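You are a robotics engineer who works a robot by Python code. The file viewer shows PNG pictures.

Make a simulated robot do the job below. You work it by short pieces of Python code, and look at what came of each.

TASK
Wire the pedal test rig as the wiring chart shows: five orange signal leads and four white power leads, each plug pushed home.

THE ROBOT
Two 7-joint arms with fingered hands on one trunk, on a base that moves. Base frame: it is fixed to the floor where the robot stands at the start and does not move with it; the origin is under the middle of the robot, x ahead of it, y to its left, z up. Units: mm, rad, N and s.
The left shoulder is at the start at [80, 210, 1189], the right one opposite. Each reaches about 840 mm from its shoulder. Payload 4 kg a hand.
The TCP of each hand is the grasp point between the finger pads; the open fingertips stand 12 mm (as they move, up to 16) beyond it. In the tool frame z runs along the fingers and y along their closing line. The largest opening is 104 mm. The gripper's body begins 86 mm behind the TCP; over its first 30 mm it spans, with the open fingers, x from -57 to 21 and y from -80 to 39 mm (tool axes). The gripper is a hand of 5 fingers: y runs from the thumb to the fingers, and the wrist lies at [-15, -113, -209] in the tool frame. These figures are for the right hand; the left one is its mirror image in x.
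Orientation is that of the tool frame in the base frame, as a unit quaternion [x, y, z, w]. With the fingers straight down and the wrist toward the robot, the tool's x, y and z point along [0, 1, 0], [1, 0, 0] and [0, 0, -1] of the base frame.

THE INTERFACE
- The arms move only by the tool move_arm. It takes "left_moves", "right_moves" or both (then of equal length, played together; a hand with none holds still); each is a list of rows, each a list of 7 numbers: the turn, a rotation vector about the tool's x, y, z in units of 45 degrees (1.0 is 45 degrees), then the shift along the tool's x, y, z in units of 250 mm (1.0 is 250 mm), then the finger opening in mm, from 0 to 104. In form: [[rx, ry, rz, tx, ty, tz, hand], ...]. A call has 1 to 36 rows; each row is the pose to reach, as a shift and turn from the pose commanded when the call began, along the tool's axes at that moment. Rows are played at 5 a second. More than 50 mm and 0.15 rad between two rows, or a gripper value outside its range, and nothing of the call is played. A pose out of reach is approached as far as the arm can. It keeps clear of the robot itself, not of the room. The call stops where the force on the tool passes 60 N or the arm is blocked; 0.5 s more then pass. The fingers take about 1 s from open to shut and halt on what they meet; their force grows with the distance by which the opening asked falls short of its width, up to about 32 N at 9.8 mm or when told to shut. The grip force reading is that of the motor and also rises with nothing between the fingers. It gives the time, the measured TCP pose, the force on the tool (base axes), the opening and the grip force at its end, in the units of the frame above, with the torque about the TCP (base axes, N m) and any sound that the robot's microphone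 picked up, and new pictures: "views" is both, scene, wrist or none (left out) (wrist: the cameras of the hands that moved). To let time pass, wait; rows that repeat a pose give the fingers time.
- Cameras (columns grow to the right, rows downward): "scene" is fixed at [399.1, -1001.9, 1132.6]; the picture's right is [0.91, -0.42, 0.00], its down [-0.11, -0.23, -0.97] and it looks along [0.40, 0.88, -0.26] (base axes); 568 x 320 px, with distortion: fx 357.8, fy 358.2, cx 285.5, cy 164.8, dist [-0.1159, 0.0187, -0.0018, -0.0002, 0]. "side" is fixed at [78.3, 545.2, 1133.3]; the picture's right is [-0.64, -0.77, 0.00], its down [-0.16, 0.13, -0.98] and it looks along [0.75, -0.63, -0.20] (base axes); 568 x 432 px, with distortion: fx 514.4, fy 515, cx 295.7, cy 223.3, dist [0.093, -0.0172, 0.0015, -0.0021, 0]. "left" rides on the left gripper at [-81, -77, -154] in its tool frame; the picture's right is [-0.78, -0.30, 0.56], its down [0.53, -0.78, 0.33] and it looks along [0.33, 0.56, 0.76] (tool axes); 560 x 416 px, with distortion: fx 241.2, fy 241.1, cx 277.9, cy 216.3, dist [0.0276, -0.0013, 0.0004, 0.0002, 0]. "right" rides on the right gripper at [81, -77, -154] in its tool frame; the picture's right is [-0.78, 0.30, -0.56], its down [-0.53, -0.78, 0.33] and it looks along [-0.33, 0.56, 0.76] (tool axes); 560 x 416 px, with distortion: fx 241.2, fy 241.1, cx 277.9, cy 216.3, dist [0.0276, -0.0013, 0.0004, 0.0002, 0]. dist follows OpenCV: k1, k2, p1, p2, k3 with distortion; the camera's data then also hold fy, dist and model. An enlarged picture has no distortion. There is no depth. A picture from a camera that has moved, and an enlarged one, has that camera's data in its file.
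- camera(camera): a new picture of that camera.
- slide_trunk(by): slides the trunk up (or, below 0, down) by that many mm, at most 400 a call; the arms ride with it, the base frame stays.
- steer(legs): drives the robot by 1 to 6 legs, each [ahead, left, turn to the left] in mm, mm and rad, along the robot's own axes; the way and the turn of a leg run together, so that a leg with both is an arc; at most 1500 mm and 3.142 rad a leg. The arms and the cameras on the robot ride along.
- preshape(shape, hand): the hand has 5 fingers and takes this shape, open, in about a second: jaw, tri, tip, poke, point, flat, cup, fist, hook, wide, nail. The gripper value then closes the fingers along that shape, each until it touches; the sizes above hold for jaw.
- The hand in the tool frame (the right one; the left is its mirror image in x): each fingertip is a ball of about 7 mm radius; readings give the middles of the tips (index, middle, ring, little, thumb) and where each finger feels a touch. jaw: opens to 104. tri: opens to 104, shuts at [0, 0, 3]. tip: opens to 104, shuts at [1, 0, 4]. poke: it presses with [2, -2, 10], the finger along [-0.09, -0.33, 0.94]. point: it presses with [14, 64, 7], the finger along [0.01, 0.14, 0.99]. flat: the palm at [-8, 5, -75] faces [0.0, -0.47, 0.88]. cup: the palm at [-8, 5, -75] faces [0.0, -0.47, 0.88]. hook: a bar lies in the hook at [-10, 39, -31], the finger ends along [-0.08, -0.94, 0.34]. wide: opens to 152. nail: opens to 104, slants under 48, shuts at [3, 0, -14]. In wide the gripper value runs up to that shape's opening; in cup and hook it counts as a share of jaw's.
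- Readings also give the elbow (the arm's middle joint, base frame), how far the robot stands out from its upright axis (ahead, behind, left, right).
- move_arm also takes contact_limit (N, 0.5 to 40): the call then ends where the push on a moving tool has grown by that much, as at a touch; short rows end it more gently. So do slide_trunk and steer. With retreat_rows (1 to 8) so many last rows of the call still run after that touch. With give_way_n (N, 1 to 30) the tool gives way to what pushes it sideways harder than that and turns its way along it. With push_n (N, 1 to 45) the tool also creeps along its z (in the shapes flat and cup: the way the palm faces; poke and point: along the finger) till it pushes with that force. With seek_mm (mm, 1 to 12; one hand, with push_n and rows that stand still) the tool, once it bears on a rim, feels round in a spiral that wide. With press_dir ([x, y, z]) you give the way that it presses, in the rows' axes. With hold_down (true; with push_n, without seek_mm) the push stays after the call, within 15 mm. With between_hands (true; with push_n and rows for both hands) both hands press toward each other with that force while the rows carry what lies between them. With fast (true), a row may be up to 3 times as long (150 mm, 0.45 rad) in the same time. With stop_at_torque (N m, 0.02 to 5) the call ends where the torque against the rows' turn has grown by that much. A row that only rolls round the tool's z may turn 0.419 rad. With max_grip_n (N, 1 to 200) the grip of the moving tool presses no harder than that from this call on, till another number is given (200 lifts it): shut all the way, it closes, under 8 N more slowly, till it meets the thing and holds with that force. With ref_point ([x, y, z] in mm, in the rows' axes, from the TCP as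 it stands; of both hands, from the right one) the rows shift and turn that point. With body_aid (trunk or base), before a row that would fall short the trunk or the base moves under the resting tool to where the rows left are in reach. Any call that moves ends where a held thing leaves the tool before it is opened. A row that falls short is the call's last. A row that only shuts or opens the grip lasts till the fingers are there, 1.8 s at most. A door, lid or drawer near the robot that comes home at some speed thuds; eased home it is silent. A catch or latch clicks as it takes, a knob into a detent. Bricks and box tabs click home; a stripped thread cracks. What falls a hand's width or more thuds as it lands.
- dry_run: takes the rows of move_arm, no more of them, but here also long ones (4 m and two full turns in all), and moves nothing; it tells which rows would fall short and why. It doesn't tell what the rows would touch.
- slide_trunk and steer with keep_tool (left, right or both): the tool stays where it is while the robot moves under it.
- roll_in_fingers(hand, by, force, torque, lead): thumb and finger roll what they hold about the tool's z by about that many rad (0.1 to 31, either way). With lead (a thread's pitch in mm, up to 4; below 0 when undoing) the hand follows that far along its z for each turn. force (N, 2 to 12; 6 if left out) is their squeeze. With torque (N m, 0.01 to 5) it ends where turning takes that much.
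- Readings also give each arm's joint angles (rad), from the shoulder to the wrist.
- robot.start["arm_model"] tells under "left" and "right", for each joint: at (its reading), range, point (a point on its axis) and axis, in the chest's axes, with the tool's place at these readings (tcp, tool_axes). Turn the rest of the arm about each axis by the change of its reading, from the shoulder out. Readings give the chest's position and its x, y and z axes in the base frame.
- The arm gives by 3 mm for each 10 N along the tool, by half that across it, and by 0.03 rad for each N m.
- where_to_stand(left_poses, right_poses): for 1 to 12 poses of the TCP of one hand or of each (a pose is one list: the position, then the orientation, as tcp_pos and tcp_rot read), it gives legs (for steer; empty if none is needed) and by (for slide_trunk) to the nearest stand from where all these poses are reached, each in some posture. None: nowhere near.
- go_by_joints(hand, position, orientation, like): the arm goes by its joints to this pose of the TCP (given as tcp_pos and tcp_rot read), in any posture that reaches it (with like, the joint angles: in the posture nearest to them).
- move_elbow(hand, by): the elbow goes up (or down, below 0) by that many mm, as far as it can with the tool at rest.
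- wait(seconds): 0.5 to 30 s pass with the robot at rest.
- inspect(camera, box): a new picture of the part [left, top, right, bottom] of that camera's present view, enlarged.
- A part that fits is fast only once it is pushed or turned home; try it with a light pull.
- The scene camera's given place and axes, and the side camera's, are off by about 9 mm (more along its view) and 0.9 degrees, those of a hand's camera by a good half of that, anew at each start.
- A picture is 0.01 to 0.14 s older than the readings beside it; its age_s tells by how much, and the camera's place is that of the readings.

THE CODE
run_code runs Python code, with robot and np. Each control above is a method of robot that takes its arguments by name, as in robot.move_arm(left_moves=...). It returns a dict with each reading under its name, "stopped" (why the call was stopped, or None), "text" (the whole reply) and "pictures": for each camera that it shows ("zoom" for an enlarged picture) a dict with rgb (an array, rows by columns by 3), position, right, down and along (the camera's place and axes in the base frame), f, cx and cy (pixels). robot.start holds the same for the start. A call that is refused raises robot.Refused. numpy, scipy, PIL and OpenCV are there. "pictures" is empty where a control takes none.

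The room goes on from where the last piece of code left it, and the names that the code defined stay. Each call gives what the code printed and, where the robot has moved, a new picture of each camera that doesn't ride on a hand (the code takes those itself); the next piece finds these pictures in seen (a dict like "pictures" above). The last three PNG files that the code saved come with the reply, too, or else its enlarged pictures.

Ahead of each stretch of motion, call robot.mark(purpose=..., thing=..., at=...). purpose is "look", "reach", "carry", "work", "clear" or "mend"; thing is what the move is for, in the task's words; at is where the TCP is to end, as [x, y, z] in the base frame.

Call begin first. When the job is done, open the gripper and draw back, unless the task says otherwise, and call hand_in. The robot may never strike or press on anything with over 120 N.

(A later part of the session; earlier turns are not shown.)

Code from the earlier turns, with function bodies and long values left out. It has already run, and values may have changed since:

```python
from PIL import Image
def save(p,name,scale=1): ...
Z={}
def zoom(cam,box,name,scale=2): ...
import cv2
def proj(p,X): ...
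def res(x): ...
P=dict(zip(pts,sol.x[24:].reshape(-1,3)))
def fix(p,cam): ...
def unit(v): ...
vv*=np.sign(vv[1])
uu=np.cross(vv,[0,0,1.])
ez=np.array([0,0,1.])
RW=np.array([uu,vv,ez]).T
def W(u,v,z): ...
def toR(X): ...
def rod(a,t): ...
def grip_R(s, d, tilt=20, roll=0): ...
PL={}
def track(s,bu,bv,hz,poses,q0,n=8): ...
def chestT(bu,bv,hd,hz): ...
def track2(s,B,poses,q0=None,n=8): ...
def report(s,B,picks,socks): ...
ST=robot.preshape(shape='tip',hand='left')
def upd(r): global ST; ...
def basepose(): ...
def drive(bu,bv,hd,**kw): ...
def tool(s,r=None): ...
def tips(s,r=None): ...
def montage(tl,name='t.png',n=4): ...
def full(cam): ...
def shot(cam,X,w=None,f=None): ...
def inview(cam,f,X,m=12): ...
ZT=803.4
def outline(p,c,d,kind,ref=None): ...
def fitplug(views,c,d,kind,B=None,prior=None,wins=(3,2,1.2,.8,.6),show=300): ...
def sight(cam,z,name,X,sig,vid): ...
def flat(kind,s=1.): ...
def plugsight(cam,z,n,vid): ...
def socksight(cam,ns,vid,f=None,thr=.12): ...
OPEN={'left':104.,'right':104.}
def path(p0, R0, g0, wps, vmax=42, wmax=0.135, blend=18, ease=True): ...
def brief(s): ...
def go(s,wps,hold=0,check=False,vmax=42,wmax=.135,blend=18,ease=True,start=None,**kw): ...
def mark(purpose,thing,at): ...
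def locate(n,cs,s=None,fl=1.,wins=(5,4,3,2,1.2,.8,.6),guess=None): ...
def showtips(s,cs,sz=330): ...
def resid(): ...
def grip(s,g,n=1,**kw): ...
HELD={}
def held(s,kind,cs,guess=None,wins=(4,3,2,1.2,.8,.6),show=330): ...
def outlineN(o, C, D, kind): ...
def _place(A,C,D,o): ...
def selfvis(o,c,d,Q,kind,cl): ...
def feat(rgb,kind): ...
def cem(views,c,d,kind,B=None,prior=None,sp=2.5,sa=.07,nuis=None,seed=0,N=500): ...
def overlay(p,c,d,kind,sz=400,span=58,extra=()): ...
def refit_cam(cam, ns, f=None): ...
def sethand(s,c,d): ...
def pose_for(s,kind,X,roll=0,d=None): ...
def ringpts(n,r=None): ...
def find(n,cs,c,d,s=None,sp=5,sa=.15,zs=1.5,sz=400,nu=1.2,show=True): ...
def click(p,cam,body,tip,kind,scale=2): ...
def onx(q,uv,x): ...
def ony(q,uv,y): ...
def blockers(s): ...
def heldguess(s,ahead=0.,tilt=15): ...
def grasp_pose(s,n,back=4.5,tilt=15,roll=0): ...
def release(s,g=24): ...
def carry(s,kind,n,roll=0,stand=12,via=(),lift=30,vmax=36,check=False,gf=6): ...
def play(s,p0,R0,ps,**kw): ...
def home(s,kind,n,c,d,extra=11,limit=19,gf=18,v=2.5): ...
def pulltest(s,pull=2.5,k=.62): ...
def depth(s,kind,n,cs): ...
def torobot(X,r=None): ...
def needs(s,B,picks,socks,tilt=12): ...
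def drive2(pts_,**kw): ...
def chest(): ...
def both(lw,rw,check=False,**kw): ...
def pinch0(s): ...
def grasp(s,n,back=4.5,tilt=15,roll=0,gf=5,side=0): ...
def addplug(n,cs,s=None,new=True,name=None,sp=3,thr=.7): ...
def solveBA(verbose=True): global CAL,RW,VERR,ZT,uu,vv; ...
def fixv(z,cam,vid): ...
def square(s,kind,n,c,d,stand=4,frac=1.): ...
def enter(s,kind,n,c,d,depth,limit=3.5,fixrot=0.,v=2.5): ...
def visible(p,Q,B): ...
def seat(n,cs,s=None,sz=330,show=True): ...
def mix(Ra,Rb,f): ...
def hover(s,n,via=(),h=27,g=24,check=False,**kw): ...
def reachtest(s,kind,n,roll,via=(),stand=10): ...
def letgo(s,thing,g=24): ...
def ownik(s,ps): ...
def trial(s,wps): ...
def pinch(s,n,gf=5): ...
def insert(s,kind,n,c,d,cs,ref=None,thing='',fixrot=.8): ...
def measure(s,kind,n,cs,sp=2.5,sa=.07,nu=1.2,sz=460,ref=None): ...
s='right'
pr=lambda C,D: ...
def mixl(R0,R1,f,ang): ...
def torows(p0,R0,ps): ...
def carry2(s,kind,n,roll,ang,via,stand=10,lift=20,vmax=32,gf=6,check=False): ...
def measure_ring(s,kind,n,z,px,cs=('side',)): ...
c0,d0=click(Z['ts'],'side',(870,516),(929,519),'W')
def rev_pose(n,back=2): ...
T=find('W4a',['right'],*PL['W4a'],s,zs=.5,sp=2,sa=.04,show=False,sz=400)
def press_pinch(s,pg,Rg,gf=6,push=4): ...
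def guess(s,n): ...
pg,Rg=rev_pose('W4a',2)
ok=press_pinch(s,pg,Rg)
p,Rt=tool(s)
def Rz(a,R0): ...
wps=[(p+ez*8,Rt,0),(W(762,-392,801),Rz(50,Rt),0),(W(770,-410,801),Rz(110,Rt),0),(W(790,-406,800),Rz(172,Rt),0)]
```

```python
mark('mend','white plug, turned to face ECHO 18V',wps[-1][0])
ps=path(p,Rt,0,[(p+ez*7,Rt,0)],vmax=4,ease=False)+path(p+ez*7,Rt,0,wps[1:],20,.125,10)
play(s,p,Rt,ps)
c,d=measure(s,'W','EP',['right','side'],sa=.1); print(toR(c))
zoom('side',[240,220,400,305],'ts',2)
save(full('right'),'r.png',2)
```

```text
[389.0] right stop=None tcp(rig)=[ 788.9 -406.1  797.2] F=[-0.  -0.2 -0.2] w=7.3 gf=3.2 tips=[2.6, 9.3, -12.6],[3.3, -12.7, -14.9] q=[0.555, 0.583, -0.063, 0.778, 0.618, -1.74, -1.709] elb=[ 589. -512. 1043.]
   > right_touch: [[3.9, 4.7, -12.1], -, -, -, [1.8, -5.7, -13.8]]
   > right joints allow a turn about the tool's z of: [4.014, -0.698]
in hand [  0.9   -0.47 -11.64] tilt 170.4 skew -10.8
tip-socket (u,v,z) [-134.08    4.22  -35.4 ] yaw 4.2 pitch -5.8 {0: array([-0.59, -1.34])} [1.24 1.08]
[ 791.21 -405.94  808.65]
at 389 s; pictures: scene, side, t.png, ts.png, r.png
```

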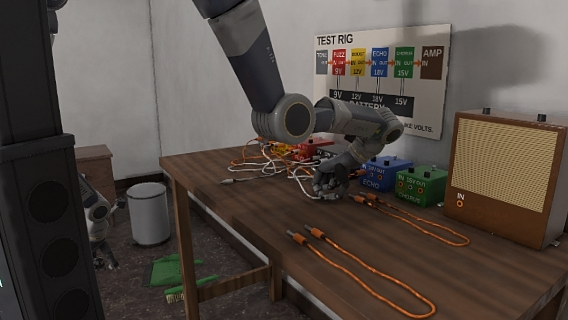

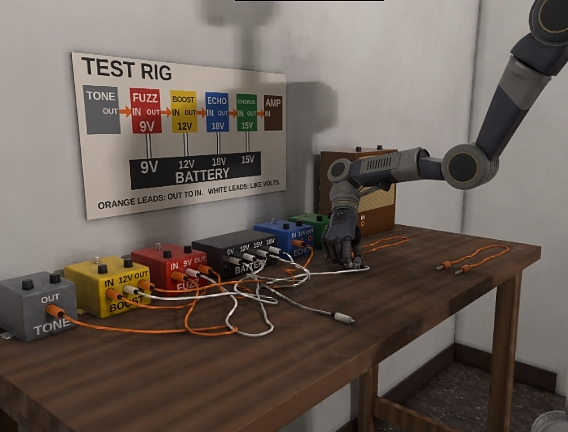

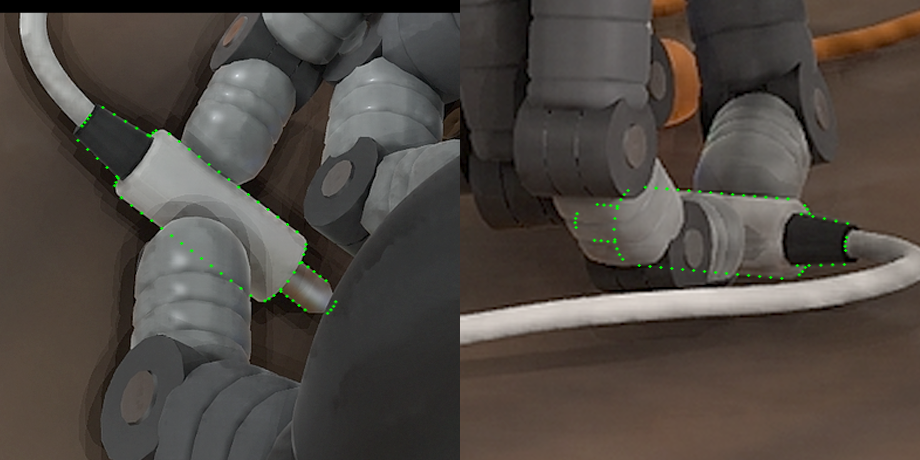

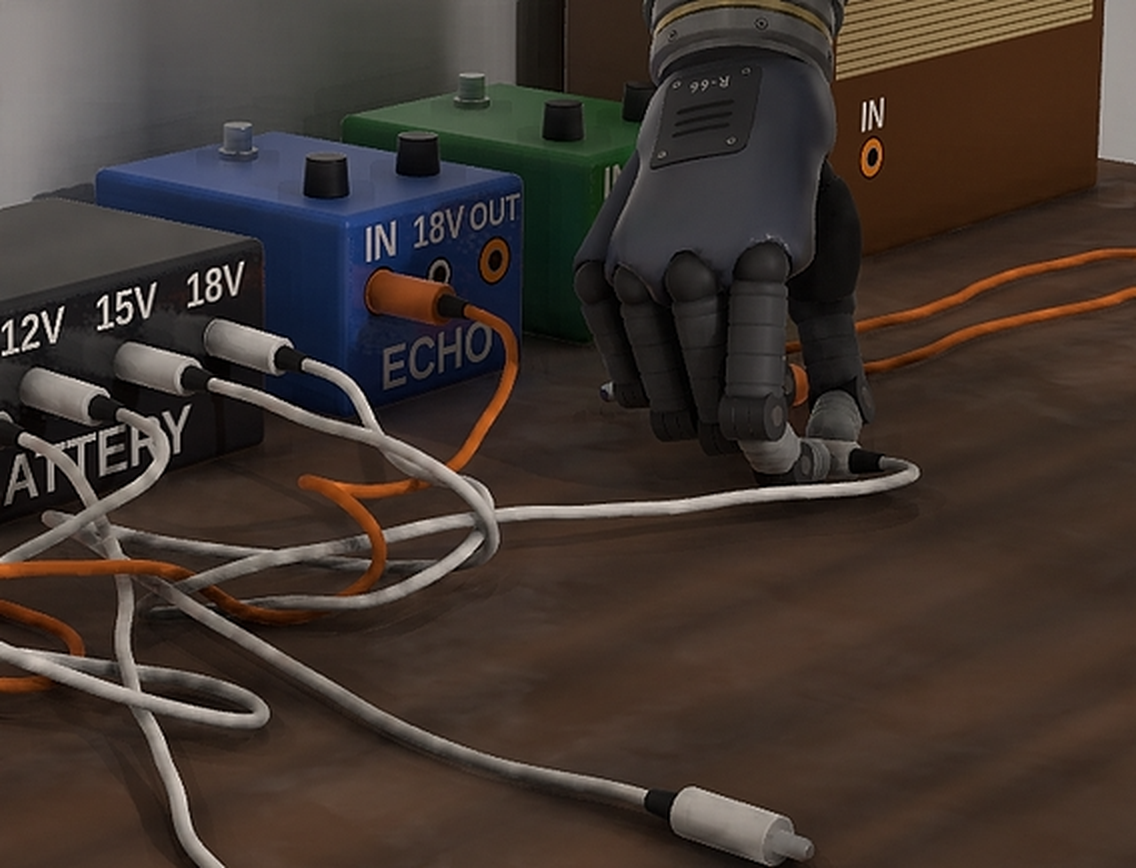

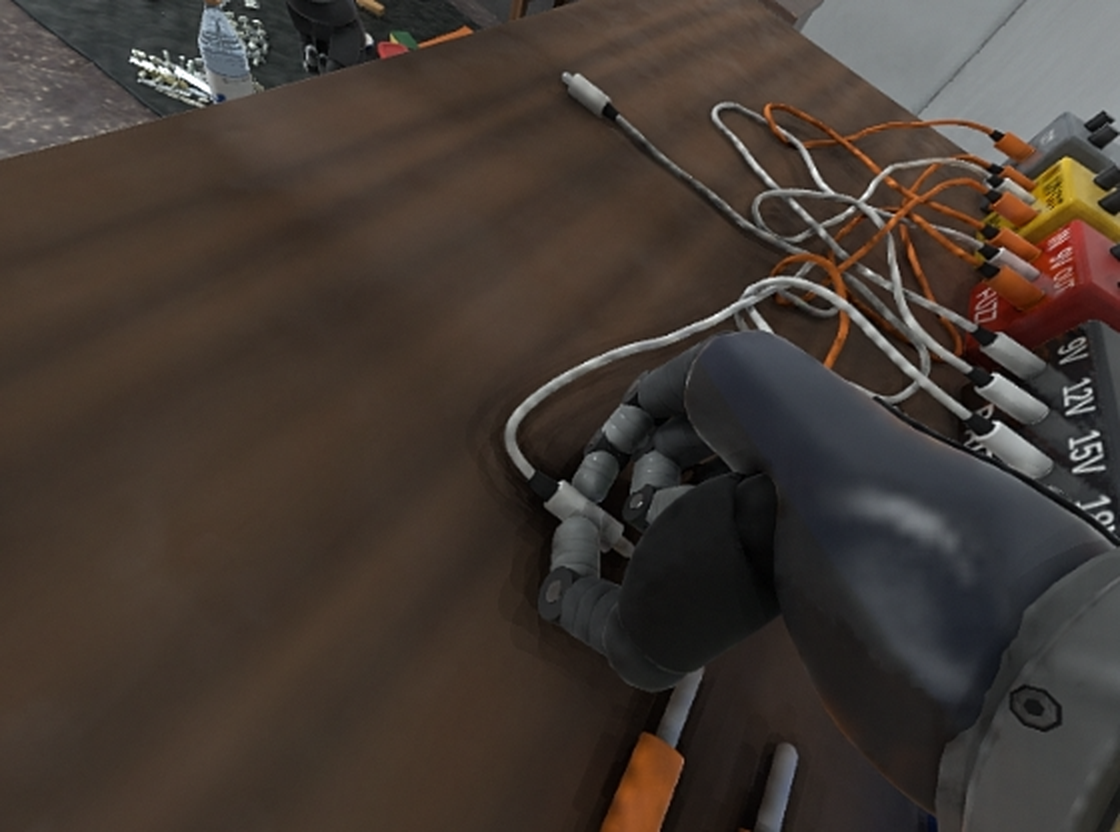

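```python
p,Rt=tool(s); R2=Rz(16,Rt)
go(s,[(p-ez*1+uu*2,Rz(10,Rt),0),(p-ez*3+uu*2,R2,0)],vmax=4,wmax=.09,ease=False,blend=0)
grip(s,21)
PL['W4a']=(tool(s)[0]*[1,1,0]+ez*(ZT+6)+uu*2,unit(uu+.25*vv))
T=find('W4a',['right'],*PL['W4a'],s,zs=.7,sp=3,sa=.25,show=False,sz=400); montage(T,n=1)
save(full('right'),'r.png',2)
```

```text
[390.5] right stop=None tcp(rig)=[ 791.  -406.3  794.6] F=[0.1 0.2 0.1] w=7.3 gf=2.8 tips=[2.6, 9.3, -12.6],[2.9, -13.1, -15.6] q=[0.517, 0.693, -0.141, 0.604, 0.59, -1.778, -1.916] elb=[ 614. -509. 1056.]
   > right_touch: [[4.1, 5.5, -12.5], -, -, -, [1.4, -7.1, -14.1]]
   > right joints allow a turn about the tool's z of: [4.189, -0.349]
[391.8] right stop=None tcp(rig)=[ 791.2 -406.4  794.5] F=[0.1 0.2 0.7] w=21.9 gf=0.1 tips=[2.4, 18.3, -12.8],[2.0, -19.0, -14.3] q=[0.517, 0.693, -0.141, 0.604, 0.59, -1.778, -1.916] elb=[ 614. -509. 1056.]
   > right joints allow a turn about the tool's z of: [4.189, -0.349]
W4a [ 793.68 -404.23  806.27] yaw -15.7 pitch -0.4 moved [0.49 2.2  0.42] {} [1.38]
at 392 s; pictures: scene, side, t.png, r.png
```

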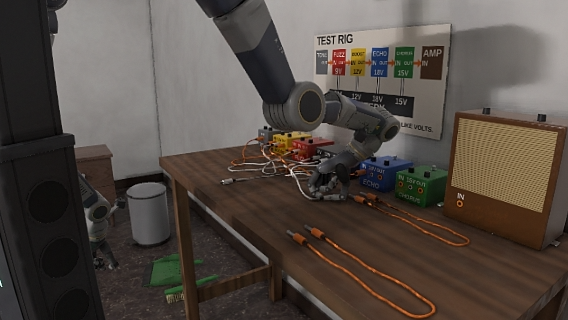

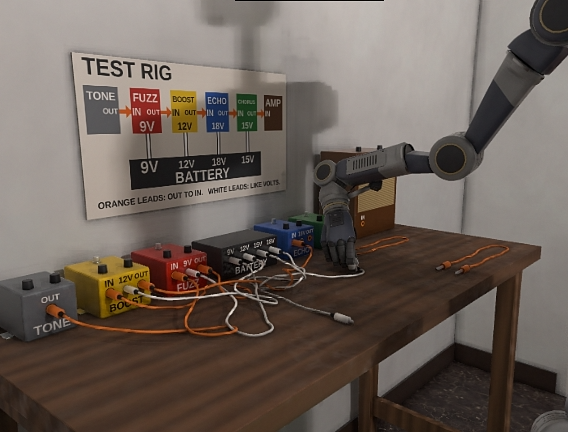

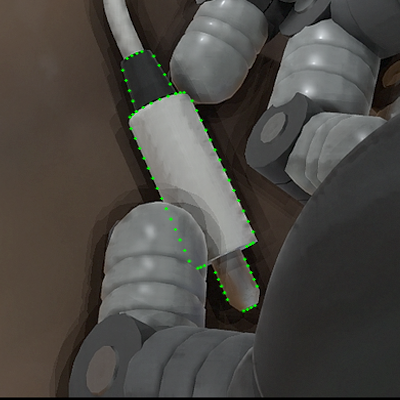

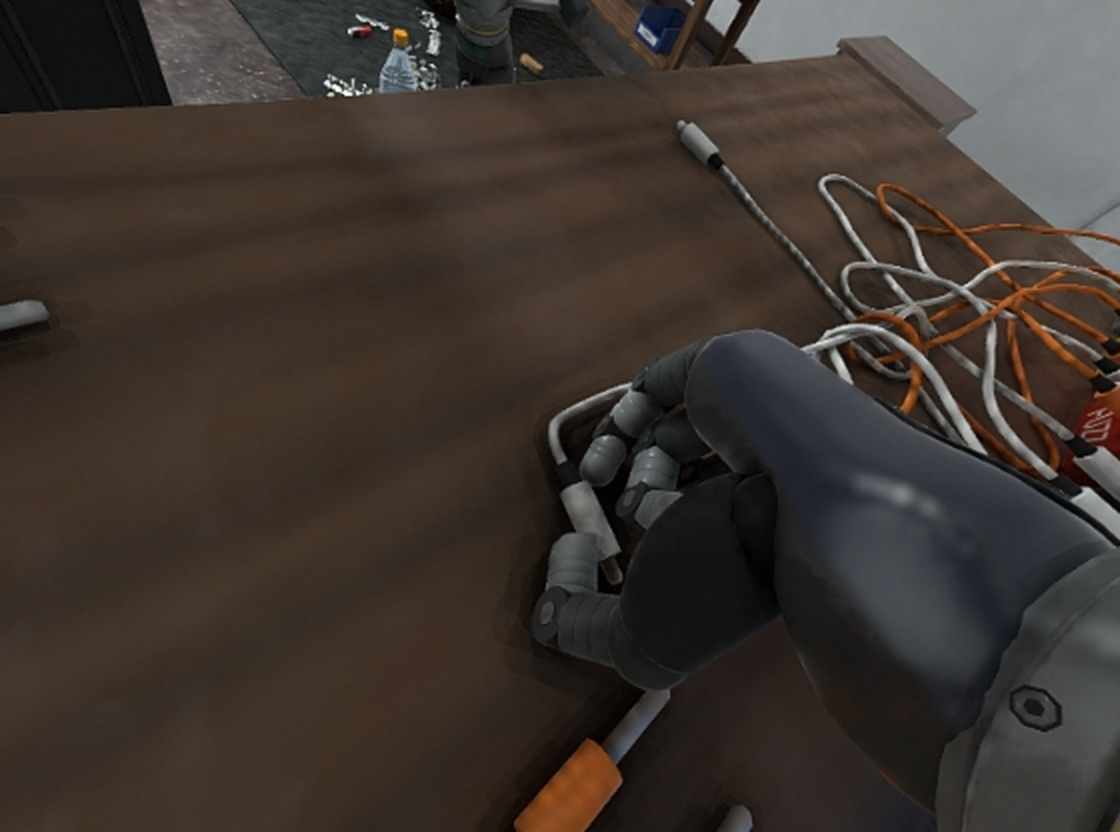

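```python
p,Rt=tool(s)
pg,Rg=grasp_pose(s,'W4a',4)
mark('reach','white plug facing ECHO 18V',pg)
wps=[(p+ez*22,Rt,21),(p+ez*38-uu*8,mixl(Rt,Rg,.3,-226),21),(p+ez*38-uu*8,mixl(Rt,Rg,.6,-226),21),(pg+ez*30,mixl(Rt,Rg,.92,-226),21)]
trial(s,wps)
go(s,wps,blend=8,hold=1,wmax=.14)
T=find('W4a',['right','side'],*PL['W4a'],s,zs=.7,sp=4,sa=.25,show=False,sz=400); montage(T,n=2)
save(full('right'),'r.png',2)
```

```text
28 every row is in reach

own ik [ 0.32  0.28 -0.55  1.31 -0.5  -1.8   2.32] 0.0 0.2 elbow [ 504. -506. 1008.] wrist [ 717. -294. 1021.]
[397.8] right stop=None tcp(rig)=[ 789.2 -403.7  824.1] F=[-0.  -0.1  0.6] w=21.7 gf=0.0 tips=[2.4, 18.3, -12.8],[2.0, -19.0, -14.3] q=[0.19, 0.255, -0.389, 1.323, -0.564, -1.796, 2.29] elb=[ 496. -497. 1005.]
   > right joints allow a turn about the tool's z of: [1.047, -4.887]
W4a [ 796.01 -408.85  805.75] yaw -20.5 pitch -0.1 moved [ 2.32 -4.62 -0.52] {0: array([ 1.79, -0.26])} [1.56 1.38]
at 398 s; pictures: scene, side, t.png, r.png
```

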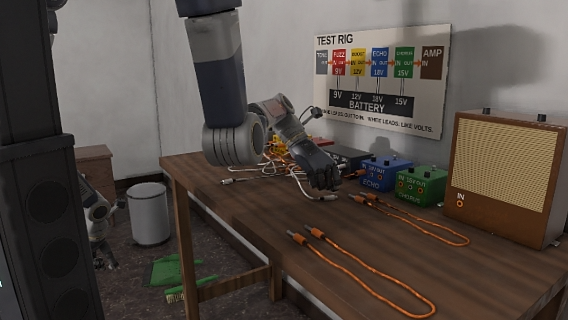

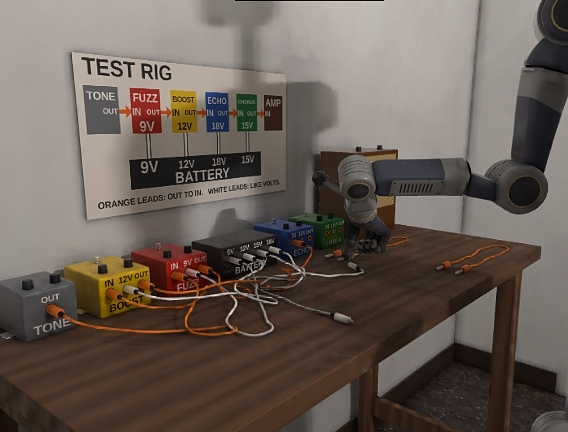

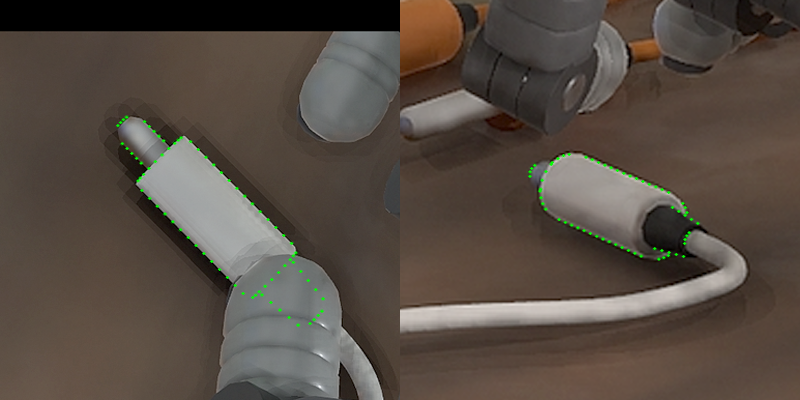

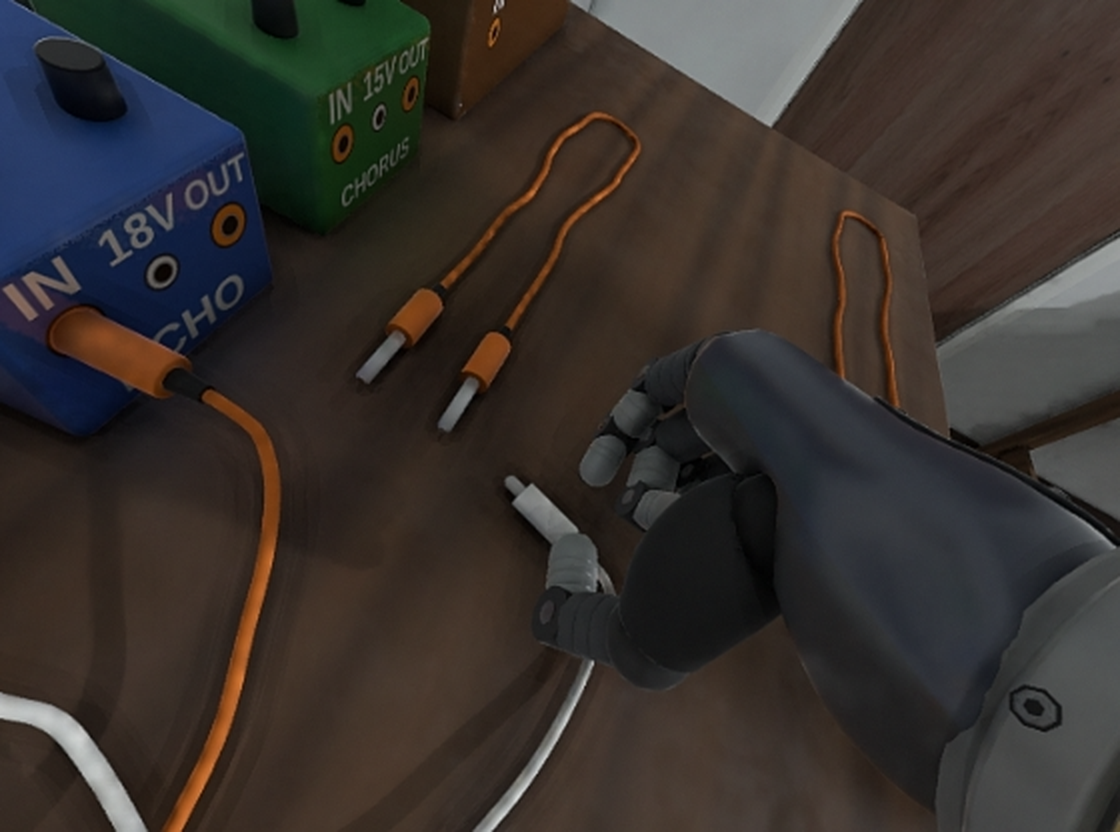

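```python
T=find('W4a',['right'],*PL['W4a'],s,zs=.5,sp=2,sa=.05,show=False)
pg,Rg=grasp_pose(s,'W4a',4.5); trial(s,[(pg+ez*14,Rg,21),(pg-ez*5,Rg,21)])
go(s,[(pg+ez*16,Rg,21)],vmax=8,wmax=.12,ease=False)
ok=grasp(s,'W4a',back=4.5,gf=6,side=0)
print(ok)
via=[(W(835,-412,848),.4)]
if ok: carry2(s,'W','EP',-28,0,via,check=True)
save(shot('right',PL['W4a'][0],w=160),'a.png',1.3)
```

```text
W4a [ 794.46 -409.94  805.84] yaw -20.7 pitch -0.5 moved [-1.55 -1.1   0.09] {} [1.52]
5 every row is in reach

own ik [-0.13  0.43  0.14  0.96 -0.62 -1.79  2.59] 0.0 0.22 elbow [ 516. -441. 1021.] wrist [ 766. -279.  986.]
[399.1] right stop=None tcp(rig)=[ 791.4 -409.2  808.5] F=[ 0.1 -0.   0.5] w=21.7 gf=0.1 tips=[2.4, 18.3, -12.8],[2.0, -19.0, -14.3] q=[0.11, 0.417, -0.274, 1.066, -0.426, -1.915, 2.637] elb=[ 533. -469. 1017.]
   > right joints allow a turn about the tool's z of: [0.524, -6.283]
[400.7] right stop=stopped in row 5 (right hand): the force on the tool changed by as much as was asked; the commanded pose now lies on the row's line, as far along as the tool got tcp(rig)=[ 790.7 -411.   793.8] F=[-0.1 -0.1  0. ] w=21.4 gf=0.0 tips=[1.8, 18.1, -14.1],[2.0, -19.0, -14.3] q=[0.103, 0.417, -0.265, 1.014, -0.419, -1.873, 2.665] elb=[ 534. -469. 1020.]
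   > right joints allow a turn about the tool's z of: [0.524, -2.094]
   > stopped in row 5 (right hand): the force on the tool changed by as much as was asked; the commanded pose now lies on the row's line, as far along as the tool got
touch at [ 0.22 -1.51  0.53]
[402.6] right stop=None tcp(rig)=[ 790.6 -410.5  792.3] F=[0.1 0.9 3.2] w=7.5 gf=6.2 tips=[3.9, 8.9, -14.8],[2.8, -13.1, -15.9] q=[0.101, 0.419, -0.264, 1.009, -0.419, -1.869, 2.669] elb=[ 534. -469. 1020.]
   > right_touch: [[2.6, 6.7, -12.9], -, -, -, [1.1, -7.4, -12.8]]
   > right joints allow a turn about the tool's z of: [0.524, -2.094]
guess (array([  6.01,  -2.39, -11.38]), array([ 0.96, -0.02,  0.27]))
True
7 every row is in reach

own ik [ 0.17  0.62  0.25  0.93 -0.36 -1.38  1.94] 0.0 0.63 elbow [ 580. -447. 1047.] wrist [ 876. -396. 1058.]
at 403 s; pictures: scene, side, a.png
```

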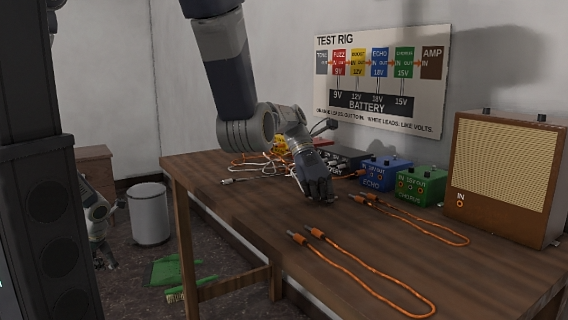

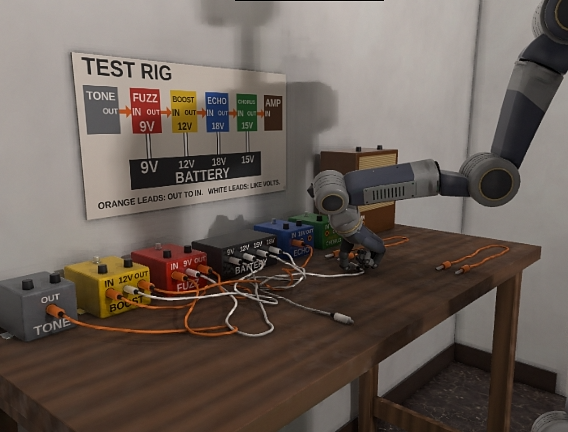

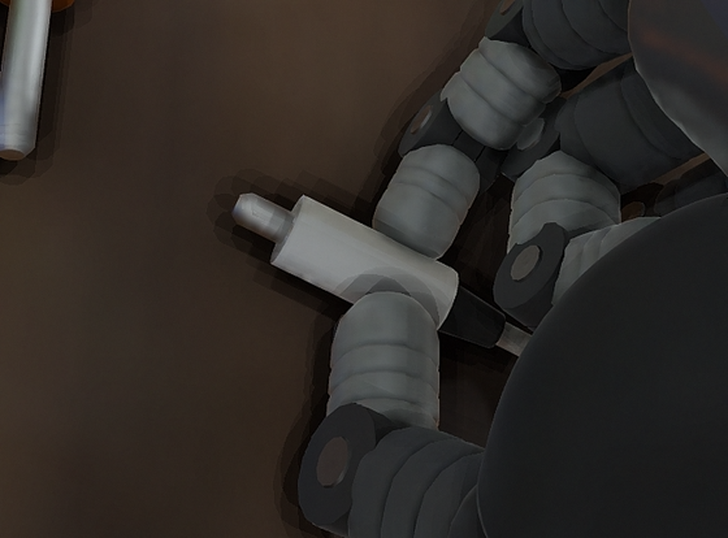

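```python
mark('carry','white lead to ECHO 18V',P['EP']-uu*35)
carry2(s,'W','EP',-28,0,via,lift=26,vmax=18)
c,d=measure(s,'W','EP',['right','side'],sa=.12,ref='EI')
save(full('right'),'r.png',2)
```

```text
[405.4] right stop=None tcp(rig)=[ 913.  -404.   826.4] F=[-0.2 -0.1 -0.9] w=6.6 gf=5.5 tips=[3.9, 8.9, -14.8],[3.7, -12.7, -15.2] q=[0.365, 0.487, -0.136, 1.126, -0.161, -1.47, 2.061] elb=[ 560. -491. 1028.]
   > right_touch: [[4.6, 4.3, -12.5], -, -, -, [1.6, -6.8, -14.2]]
   > right joints allow a turn about the tool's z of: [1.571, -1.396]
ref EI [-0.61 -1.05 -0.3 ] [1.29]
in hand [  8.24  -2.42 -11.26] tilt -12.3 skew -0.1
tip-socket (u,v,z) [-7.1  -0.84 -1.86] yaw -2.7 pitch 2.1 {0: array([0.24, 0.04])} [1.15 1.1 ]
at 406 s; pictures: scene, side, t.png, r.png
```

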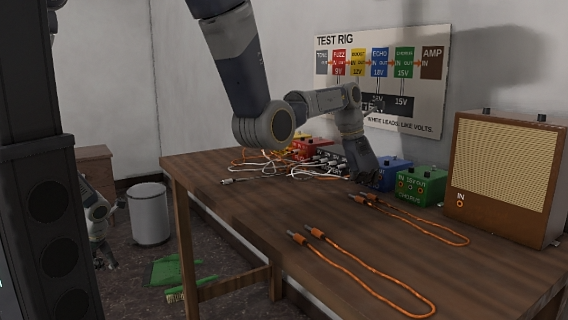

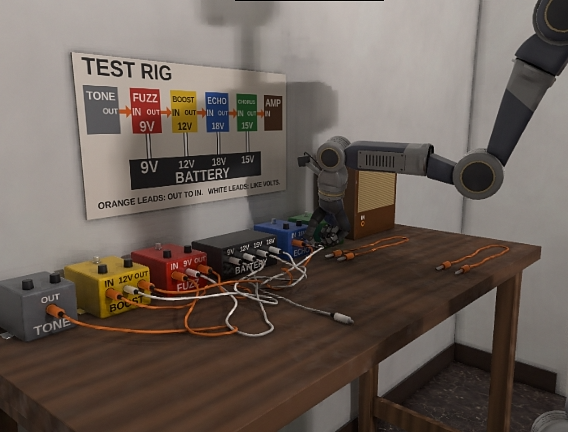

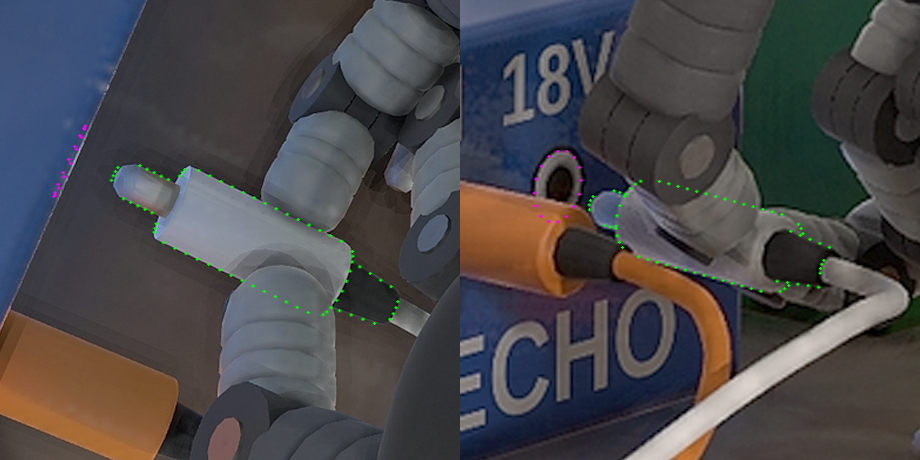

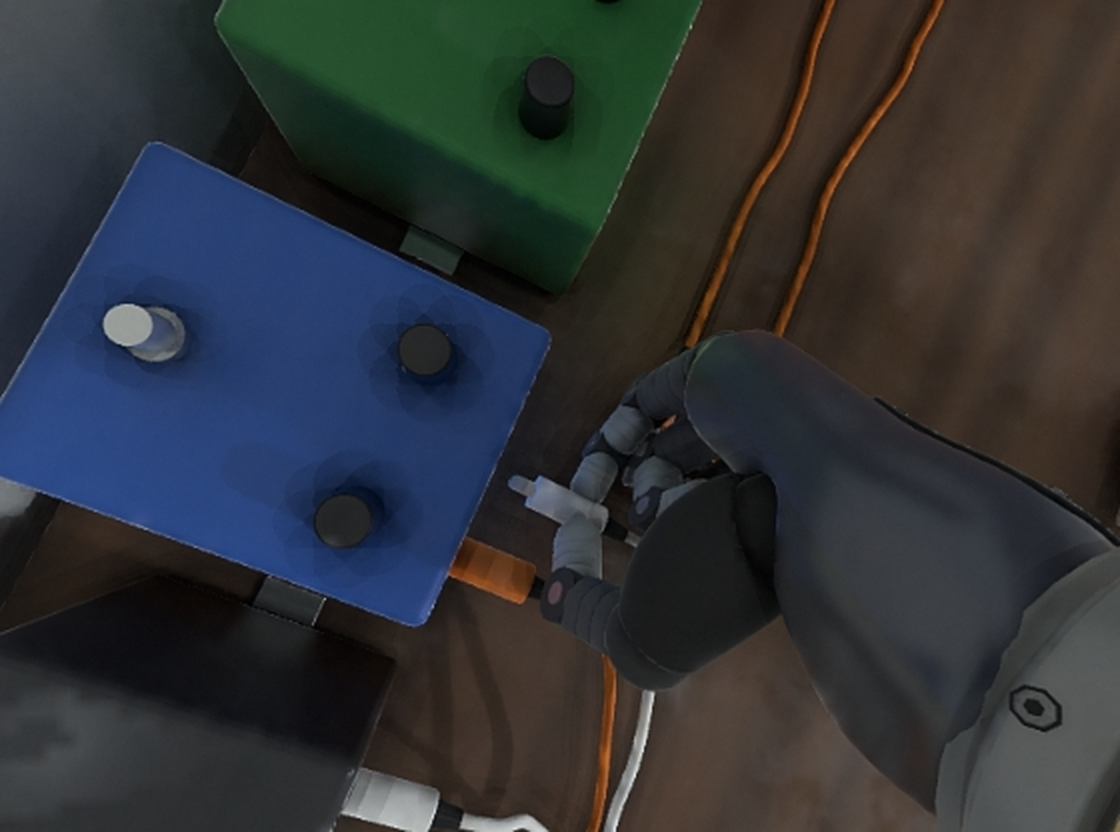

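```python
sn,c,d=insert(s,'W','EP',c,d,['right','side'],ref='EI',thing='white plug into ECHO 18V',fixrot=.8)
print(sn)
if sn:
    pulltest(s,pull=2.5,k=.68)
c,d=measure(s,'W','EP',['right','side'],sa=.05,ref='EI')
```

```text
[407.1] right stop=None tcp(rig)=[ 922.2 -404.5  829.4] F=[-2.4 -0.5 -0.8] w=6.5 gf=6.3 tips=[3.9, 8.9, -14.8],[1.9, -13.2, -14.9] q=[0.374, 0.539, -0.131, 1.065, -0.14, -1.478, 2.005] elb=[ 572. -491. 1035.]
   > right_touch: [[4.1, 4.5, -12.9], -, -, -, [2.1, -6.6, -13.5]]
   > right joints allow a turn about the tool's z of: [1.396, -1.396]
advanced [ 9.14 -0.46  3.  ]
ref EI [ 1.75 -0.5  -0.51] [1.3]
in hand [  5.87  -2.85 -11.11] tilt -12.0 skew -0.5
tip-socket (u,v,z) [0.31 0.55 0.12] yaw -0.4 pitch 0.9 {0: array([ 1.54, -0.27])} [1.17 0.96]
NOT ENTERED
False
ref EI [ 1.68 -0.51 -0.51] [1.31]
in hand [  5.56  -2.56 -11.18] tilt -12.4 skew -0.4
tip-socket (u,v,z) [-0.01  0.33 -0.19] yaw -0.3 pitch 0.5 {0: array([ 1.13, -0.2 ])} [1.19 0.89]
at 407 s; pictures: scene, side, t0.png, t.png
```

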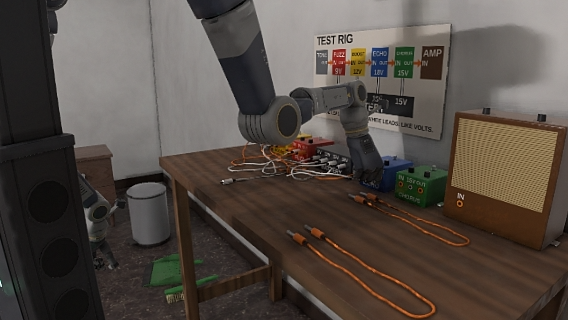

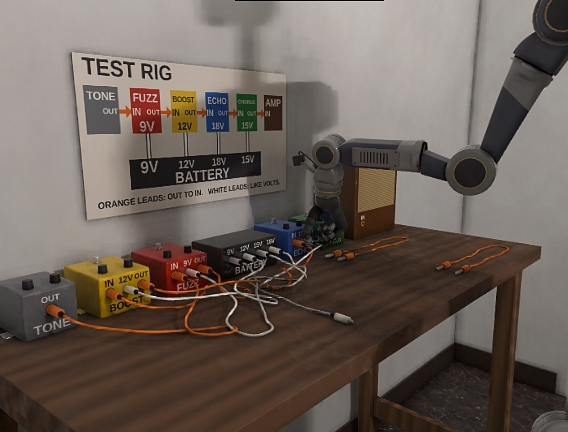

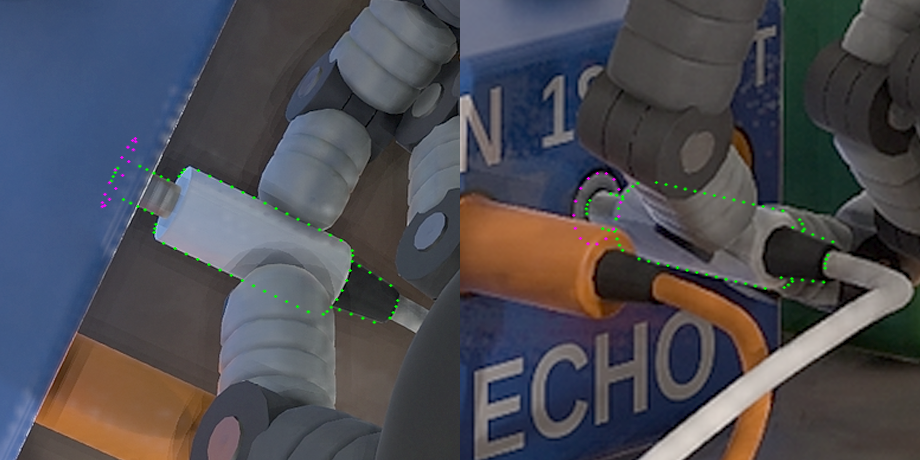

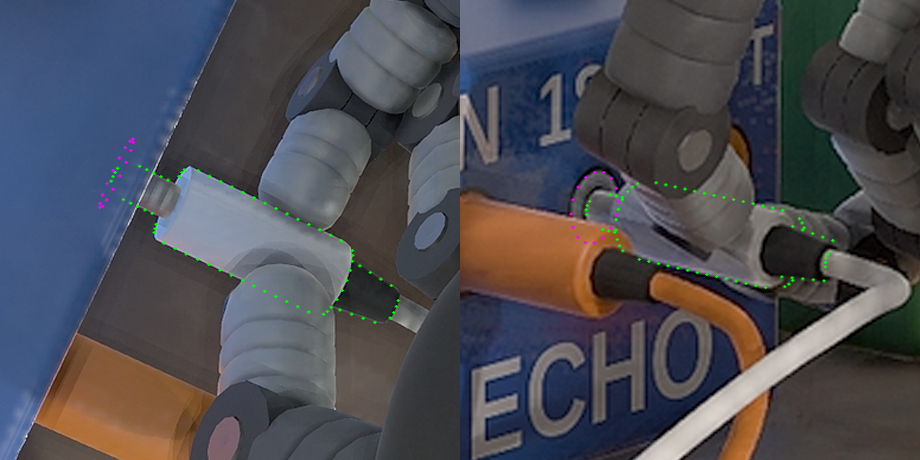

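```python
z=fix(shot('side',P['EP']-uu*4,w=40),'side'); 
im=(255*(z['rgb']/255.)**.7).astype(np.uint8); im=cv2.resize(im,None,fx=2,fy=2,interpolation=cv2.INTER_CUBIC)
for q in proj(z,np.vstack([ringpts('EP'),ringpts('EP',3.0)])): cv2.circle(im,(int((q[0]+.5)*2),int((q[1]+.5)*2)),2,(255,0,255),-1)
Image.fromarray(im).save('a.png')
save(shot('right',P['EP']-uu*10+vv*12,w=110),'b.png',1.6)
save(shot('scene',P['EP']-uu*10,w=60),'c.png',1.6)
```

```text
at 407 s; pictures: a.png, b.png, c.png
```

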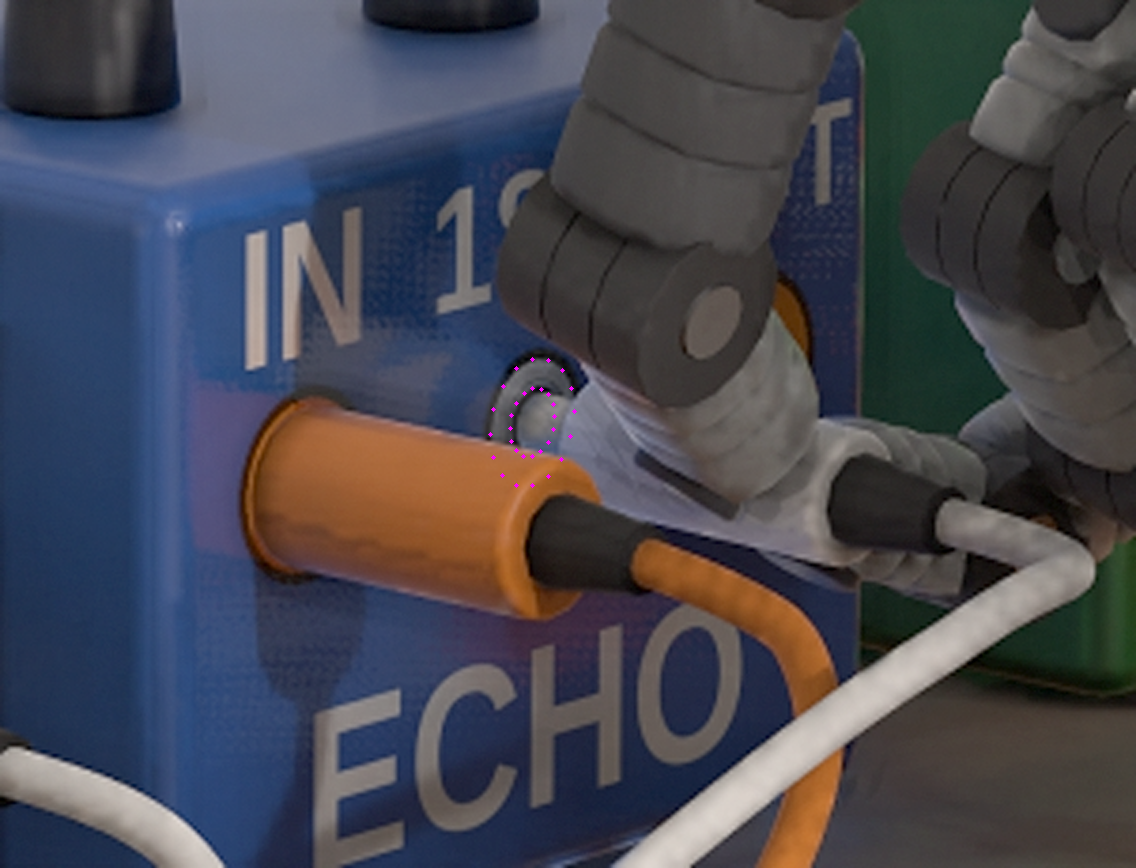

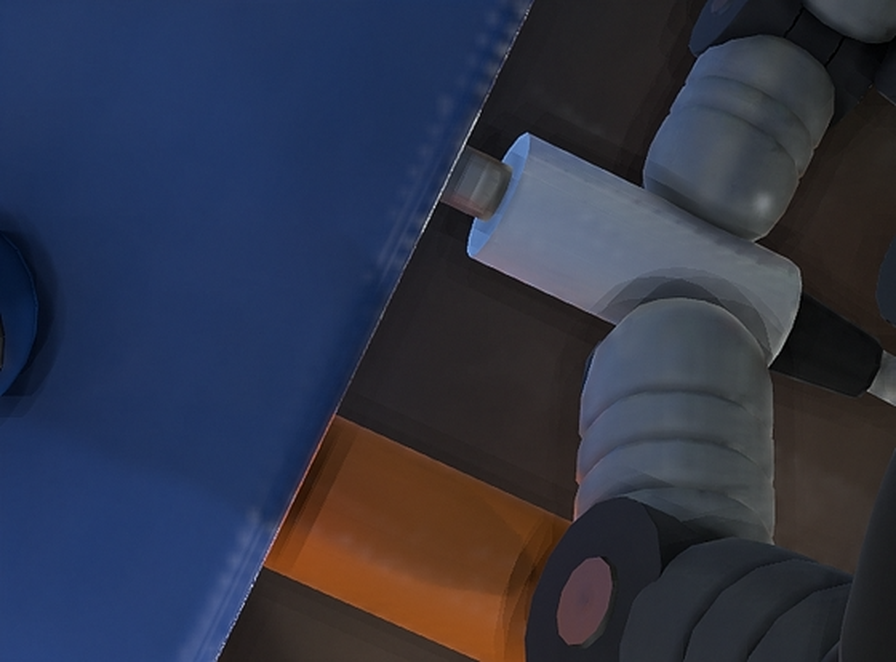

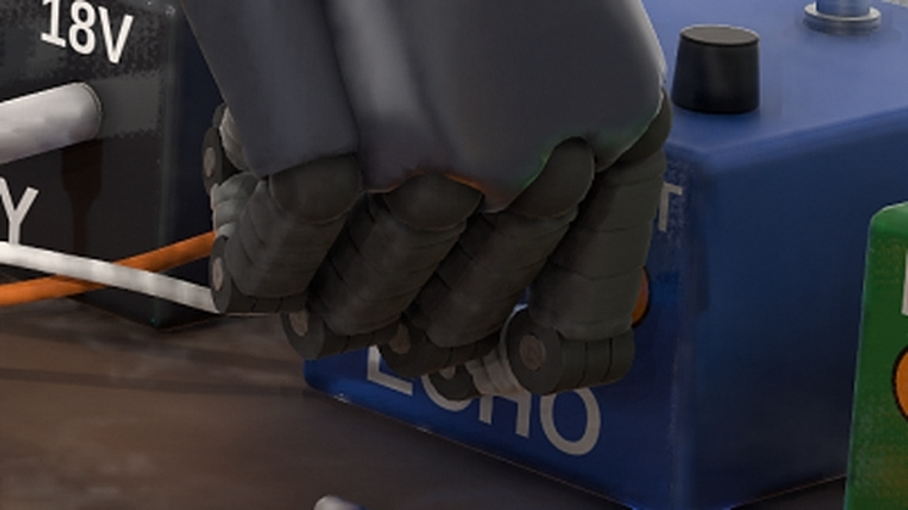

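```python
c=c+uu*1.2
sn=home(s,'W','EP',c,d,gf=17,v=2.5); print(sn)
if sn:
    pulltest(s,pull=2.5,k=.68)
c,d=measure(s,'W','EP',['right','side'],sa=.05,ref='EI')
```

```text
lateral [ 0.   -0.49  0.43] remaining 8.4
[408.9] right stop=None tcp(rig)=[ 934.  -406.4  830.1] F=[-16.   -0.6   1.9] w=4.4 gf=17.4 tips=[4.4, 7.9, -13.0],[0.5, -12.7, -16.1] q=[0.374, 0.595, -0.126, 0.979, -0.136, -1.456, 2.002] elb=[ 585. -489. 1040.]
   > right_touch: [[3.0, 3.5, -13.7], -, -, -, [0.4, -7.0, -14.0]]
   > right joints allow a turn about the tool's z of: [1.047, -1.571]
   > heard: snap
advanced [11.85 -1.91  0.7 ]
True
[410.6] right stop=None tcp(rig)=[ 931.5 -405.9  831.6] F=[ 3.3  1.2 -0.5] w=3.5 gf=17.3 tips=[4.4, 7.9, -13.0],[3.3, -11.7, -15.4] q=[0.375, 0.562, -0.124, 1.038, -0.141, -1.47, 1.997] elb=[ 579. -487. 1038.]
   > right_touch: [[3.2, 2.4, -11.4], -, -, -, [3.5, -7.8, -12.5]]
   > right joints allow a turn about the tool's z of: [1.222, -1.396]
ref EI [-0.52 -1.85 -0.31] [1.28]
in hand [ 4.97 -3.46 -9.37] tilt -13.9 skew 0.6
tip-socket (u,v,z) [9.08 0.51 0.11] yaw -0.3 pitch -1.1 {0: array([ 1.14, -0.32])} [1.03 1.02]
at 411 s; pictures: scene, side, t.png
```

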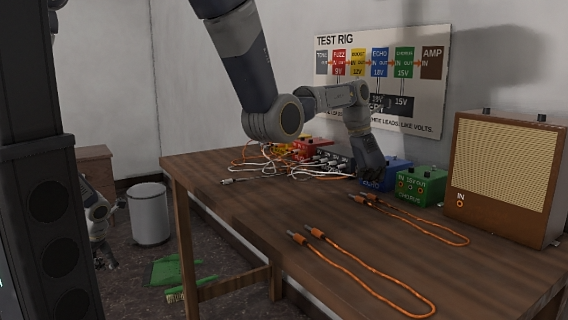

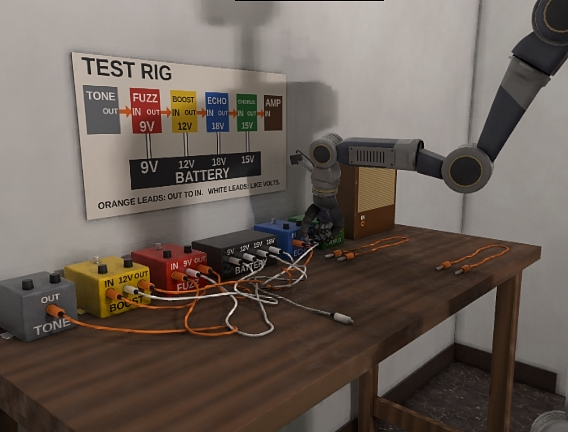

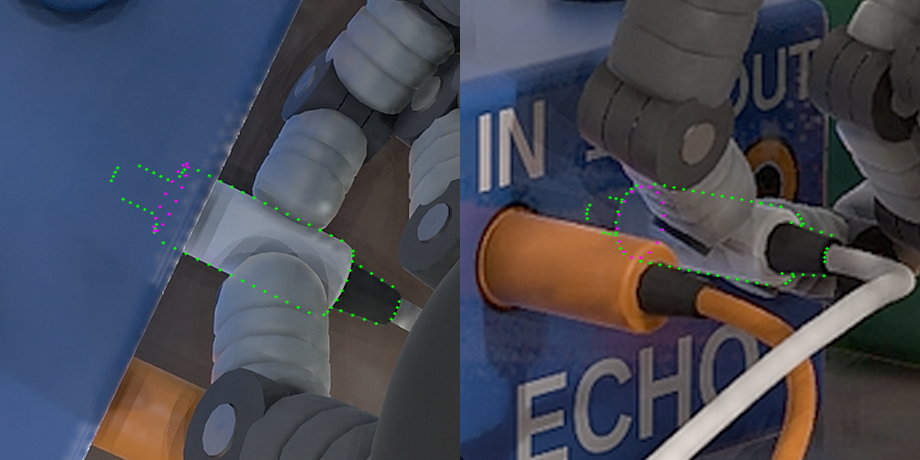

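```python
def seat(n,cs,s=None,sz=330,show=True):
    kind='O' if n[1] in 'IO' else 'W'; c=P[n]-uu*14.5; vs_=[]; nuis=[]
    for cam in cs:
        f=full(cam)
        if inview(cam,f,c): vs_.append(fix(shot(cam,c,f=f),cam)); nuis.append(2 if cam in('left','right') else 0)
    pr=lambda C,D:(((C-c)@vv/.25)**2+((C-c)[:,2]/.25)**2+(D@vv/.02)**2+(D[:,2]/.02)**2)*4+(np.maximum((C-c)@uu-2.5,0)/.3)**2
    c2,d2,nn,per=cem(vs_,c,uu,kind,B=blockers(s) if s else None,prior=pr,sp=2,sa=.01,nuis=nuis); gap=(P[n]-c2)@uu-14; print(n,'gap',round(gap,2),toR(c2-P[n])[1:],per)
    t=[overlay(z,c2,d2,kind,sz,span=70 if kind=='W' else 68,extra=[ringpts(n)]) for z in vs_]
    if show: montage(t,n=3)
    return gap,t
find('O3b',['side','scene'],*PL['O3b'],s,sp=2,sa=.05,show=False); find('O3a',['side','scene'],*PL['O3a'],s,sp=2,sa=.05,show=False)
pg,Rg=grasp_pose(s,'O3b',5)
A=letgo(s,'white plug in ECHO 18V',g=21)
mark('reach','orange lead for ECHO OUT',pg)
wps=[A,(W(870,-445,872),mix(A[1],Rg,.5),21),(pg+ez*27+Rg[:,1]*-3,Rg,21)]
trial(s,wps)
go(s,wps,blend=10,hold=1)
T=find('O3b',['right'],*PL['O3b'],s,zs=.5,sp=2,sa=.04,show=False,sz=400)+find('O3a',['right'],*PL['O3a'],s,zs=.5,sp=2,sa=.04,show=False,sz=400)+seat('EP',['side'],s,show=False,sz=400)[1]; montage(T,n=3)
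save(full('right'),'r.png',2)
```

```text
O3b [ 850.65 -466.02  806.8 ] yaw 89.1 pitch 0.3 moved [ 0.23 -0.   -0.09] {} [1.06 1.03]
O3a [ 889.28 -469.64  806.64] yaw 88.2 pitch 0.3 moved [ 0.13 -0.07 -0.12] {} [0.93 1.04]
[413.6] right stop=None tcp(rig)=[ 930.8 -404.5  832.8] F=[ 0.2 -0.  -0.8] w=21.5 gf=0.0 tips=[2.4, 18.6, -13.5],[3.5, -18.9, -14.5] q=[0.374, 0.571, -0.124, 1.026, -0.14, -1.468, 1.998] elb=[ 581. -488. 1037.]
   > right joints allow a turn about the tool's z of: [1.222, -1.396]
14 every row is in reach

own ik [ 0.7   0.06 -0.06  1.5   0.31 -0.94 -0.08] 0.0 1.07 elbow [ 435. -513. 1000.] wrist [ 734. -537. 1018.]
[417.1] right stop=None tcp(rig)=[ 848.1 -471.1  819.7] F=[0.6 0.5 0.3] w=21.5 gf=0.0 tips=[2.4, 18.6, -13.5],[3.5, -18.9, -14.5] q=[0.757, 0.049, -0.12, 1.518, 0.309, -0.934, -0.08] elb=[ 434. -514. 1001.]
   > right joints allow a turn about the tool's z of: [3.142, -2.793]
O3b [ 851.17 -465.79  806.67] yaw 89.2 pitch -0.1 moved [ 0.52  0.24 -0.14] {} [1.21]
O3a [ 889.9  -469.33  806.68] yaw 88.6 pitch 0.2 moved [0.62 0.31 0.03] {} [1.15]
EP gap -0.62 [ 0.02 -0.06] [1.37]
at 417 s; pictures: scene, side, t.png, r.png
```

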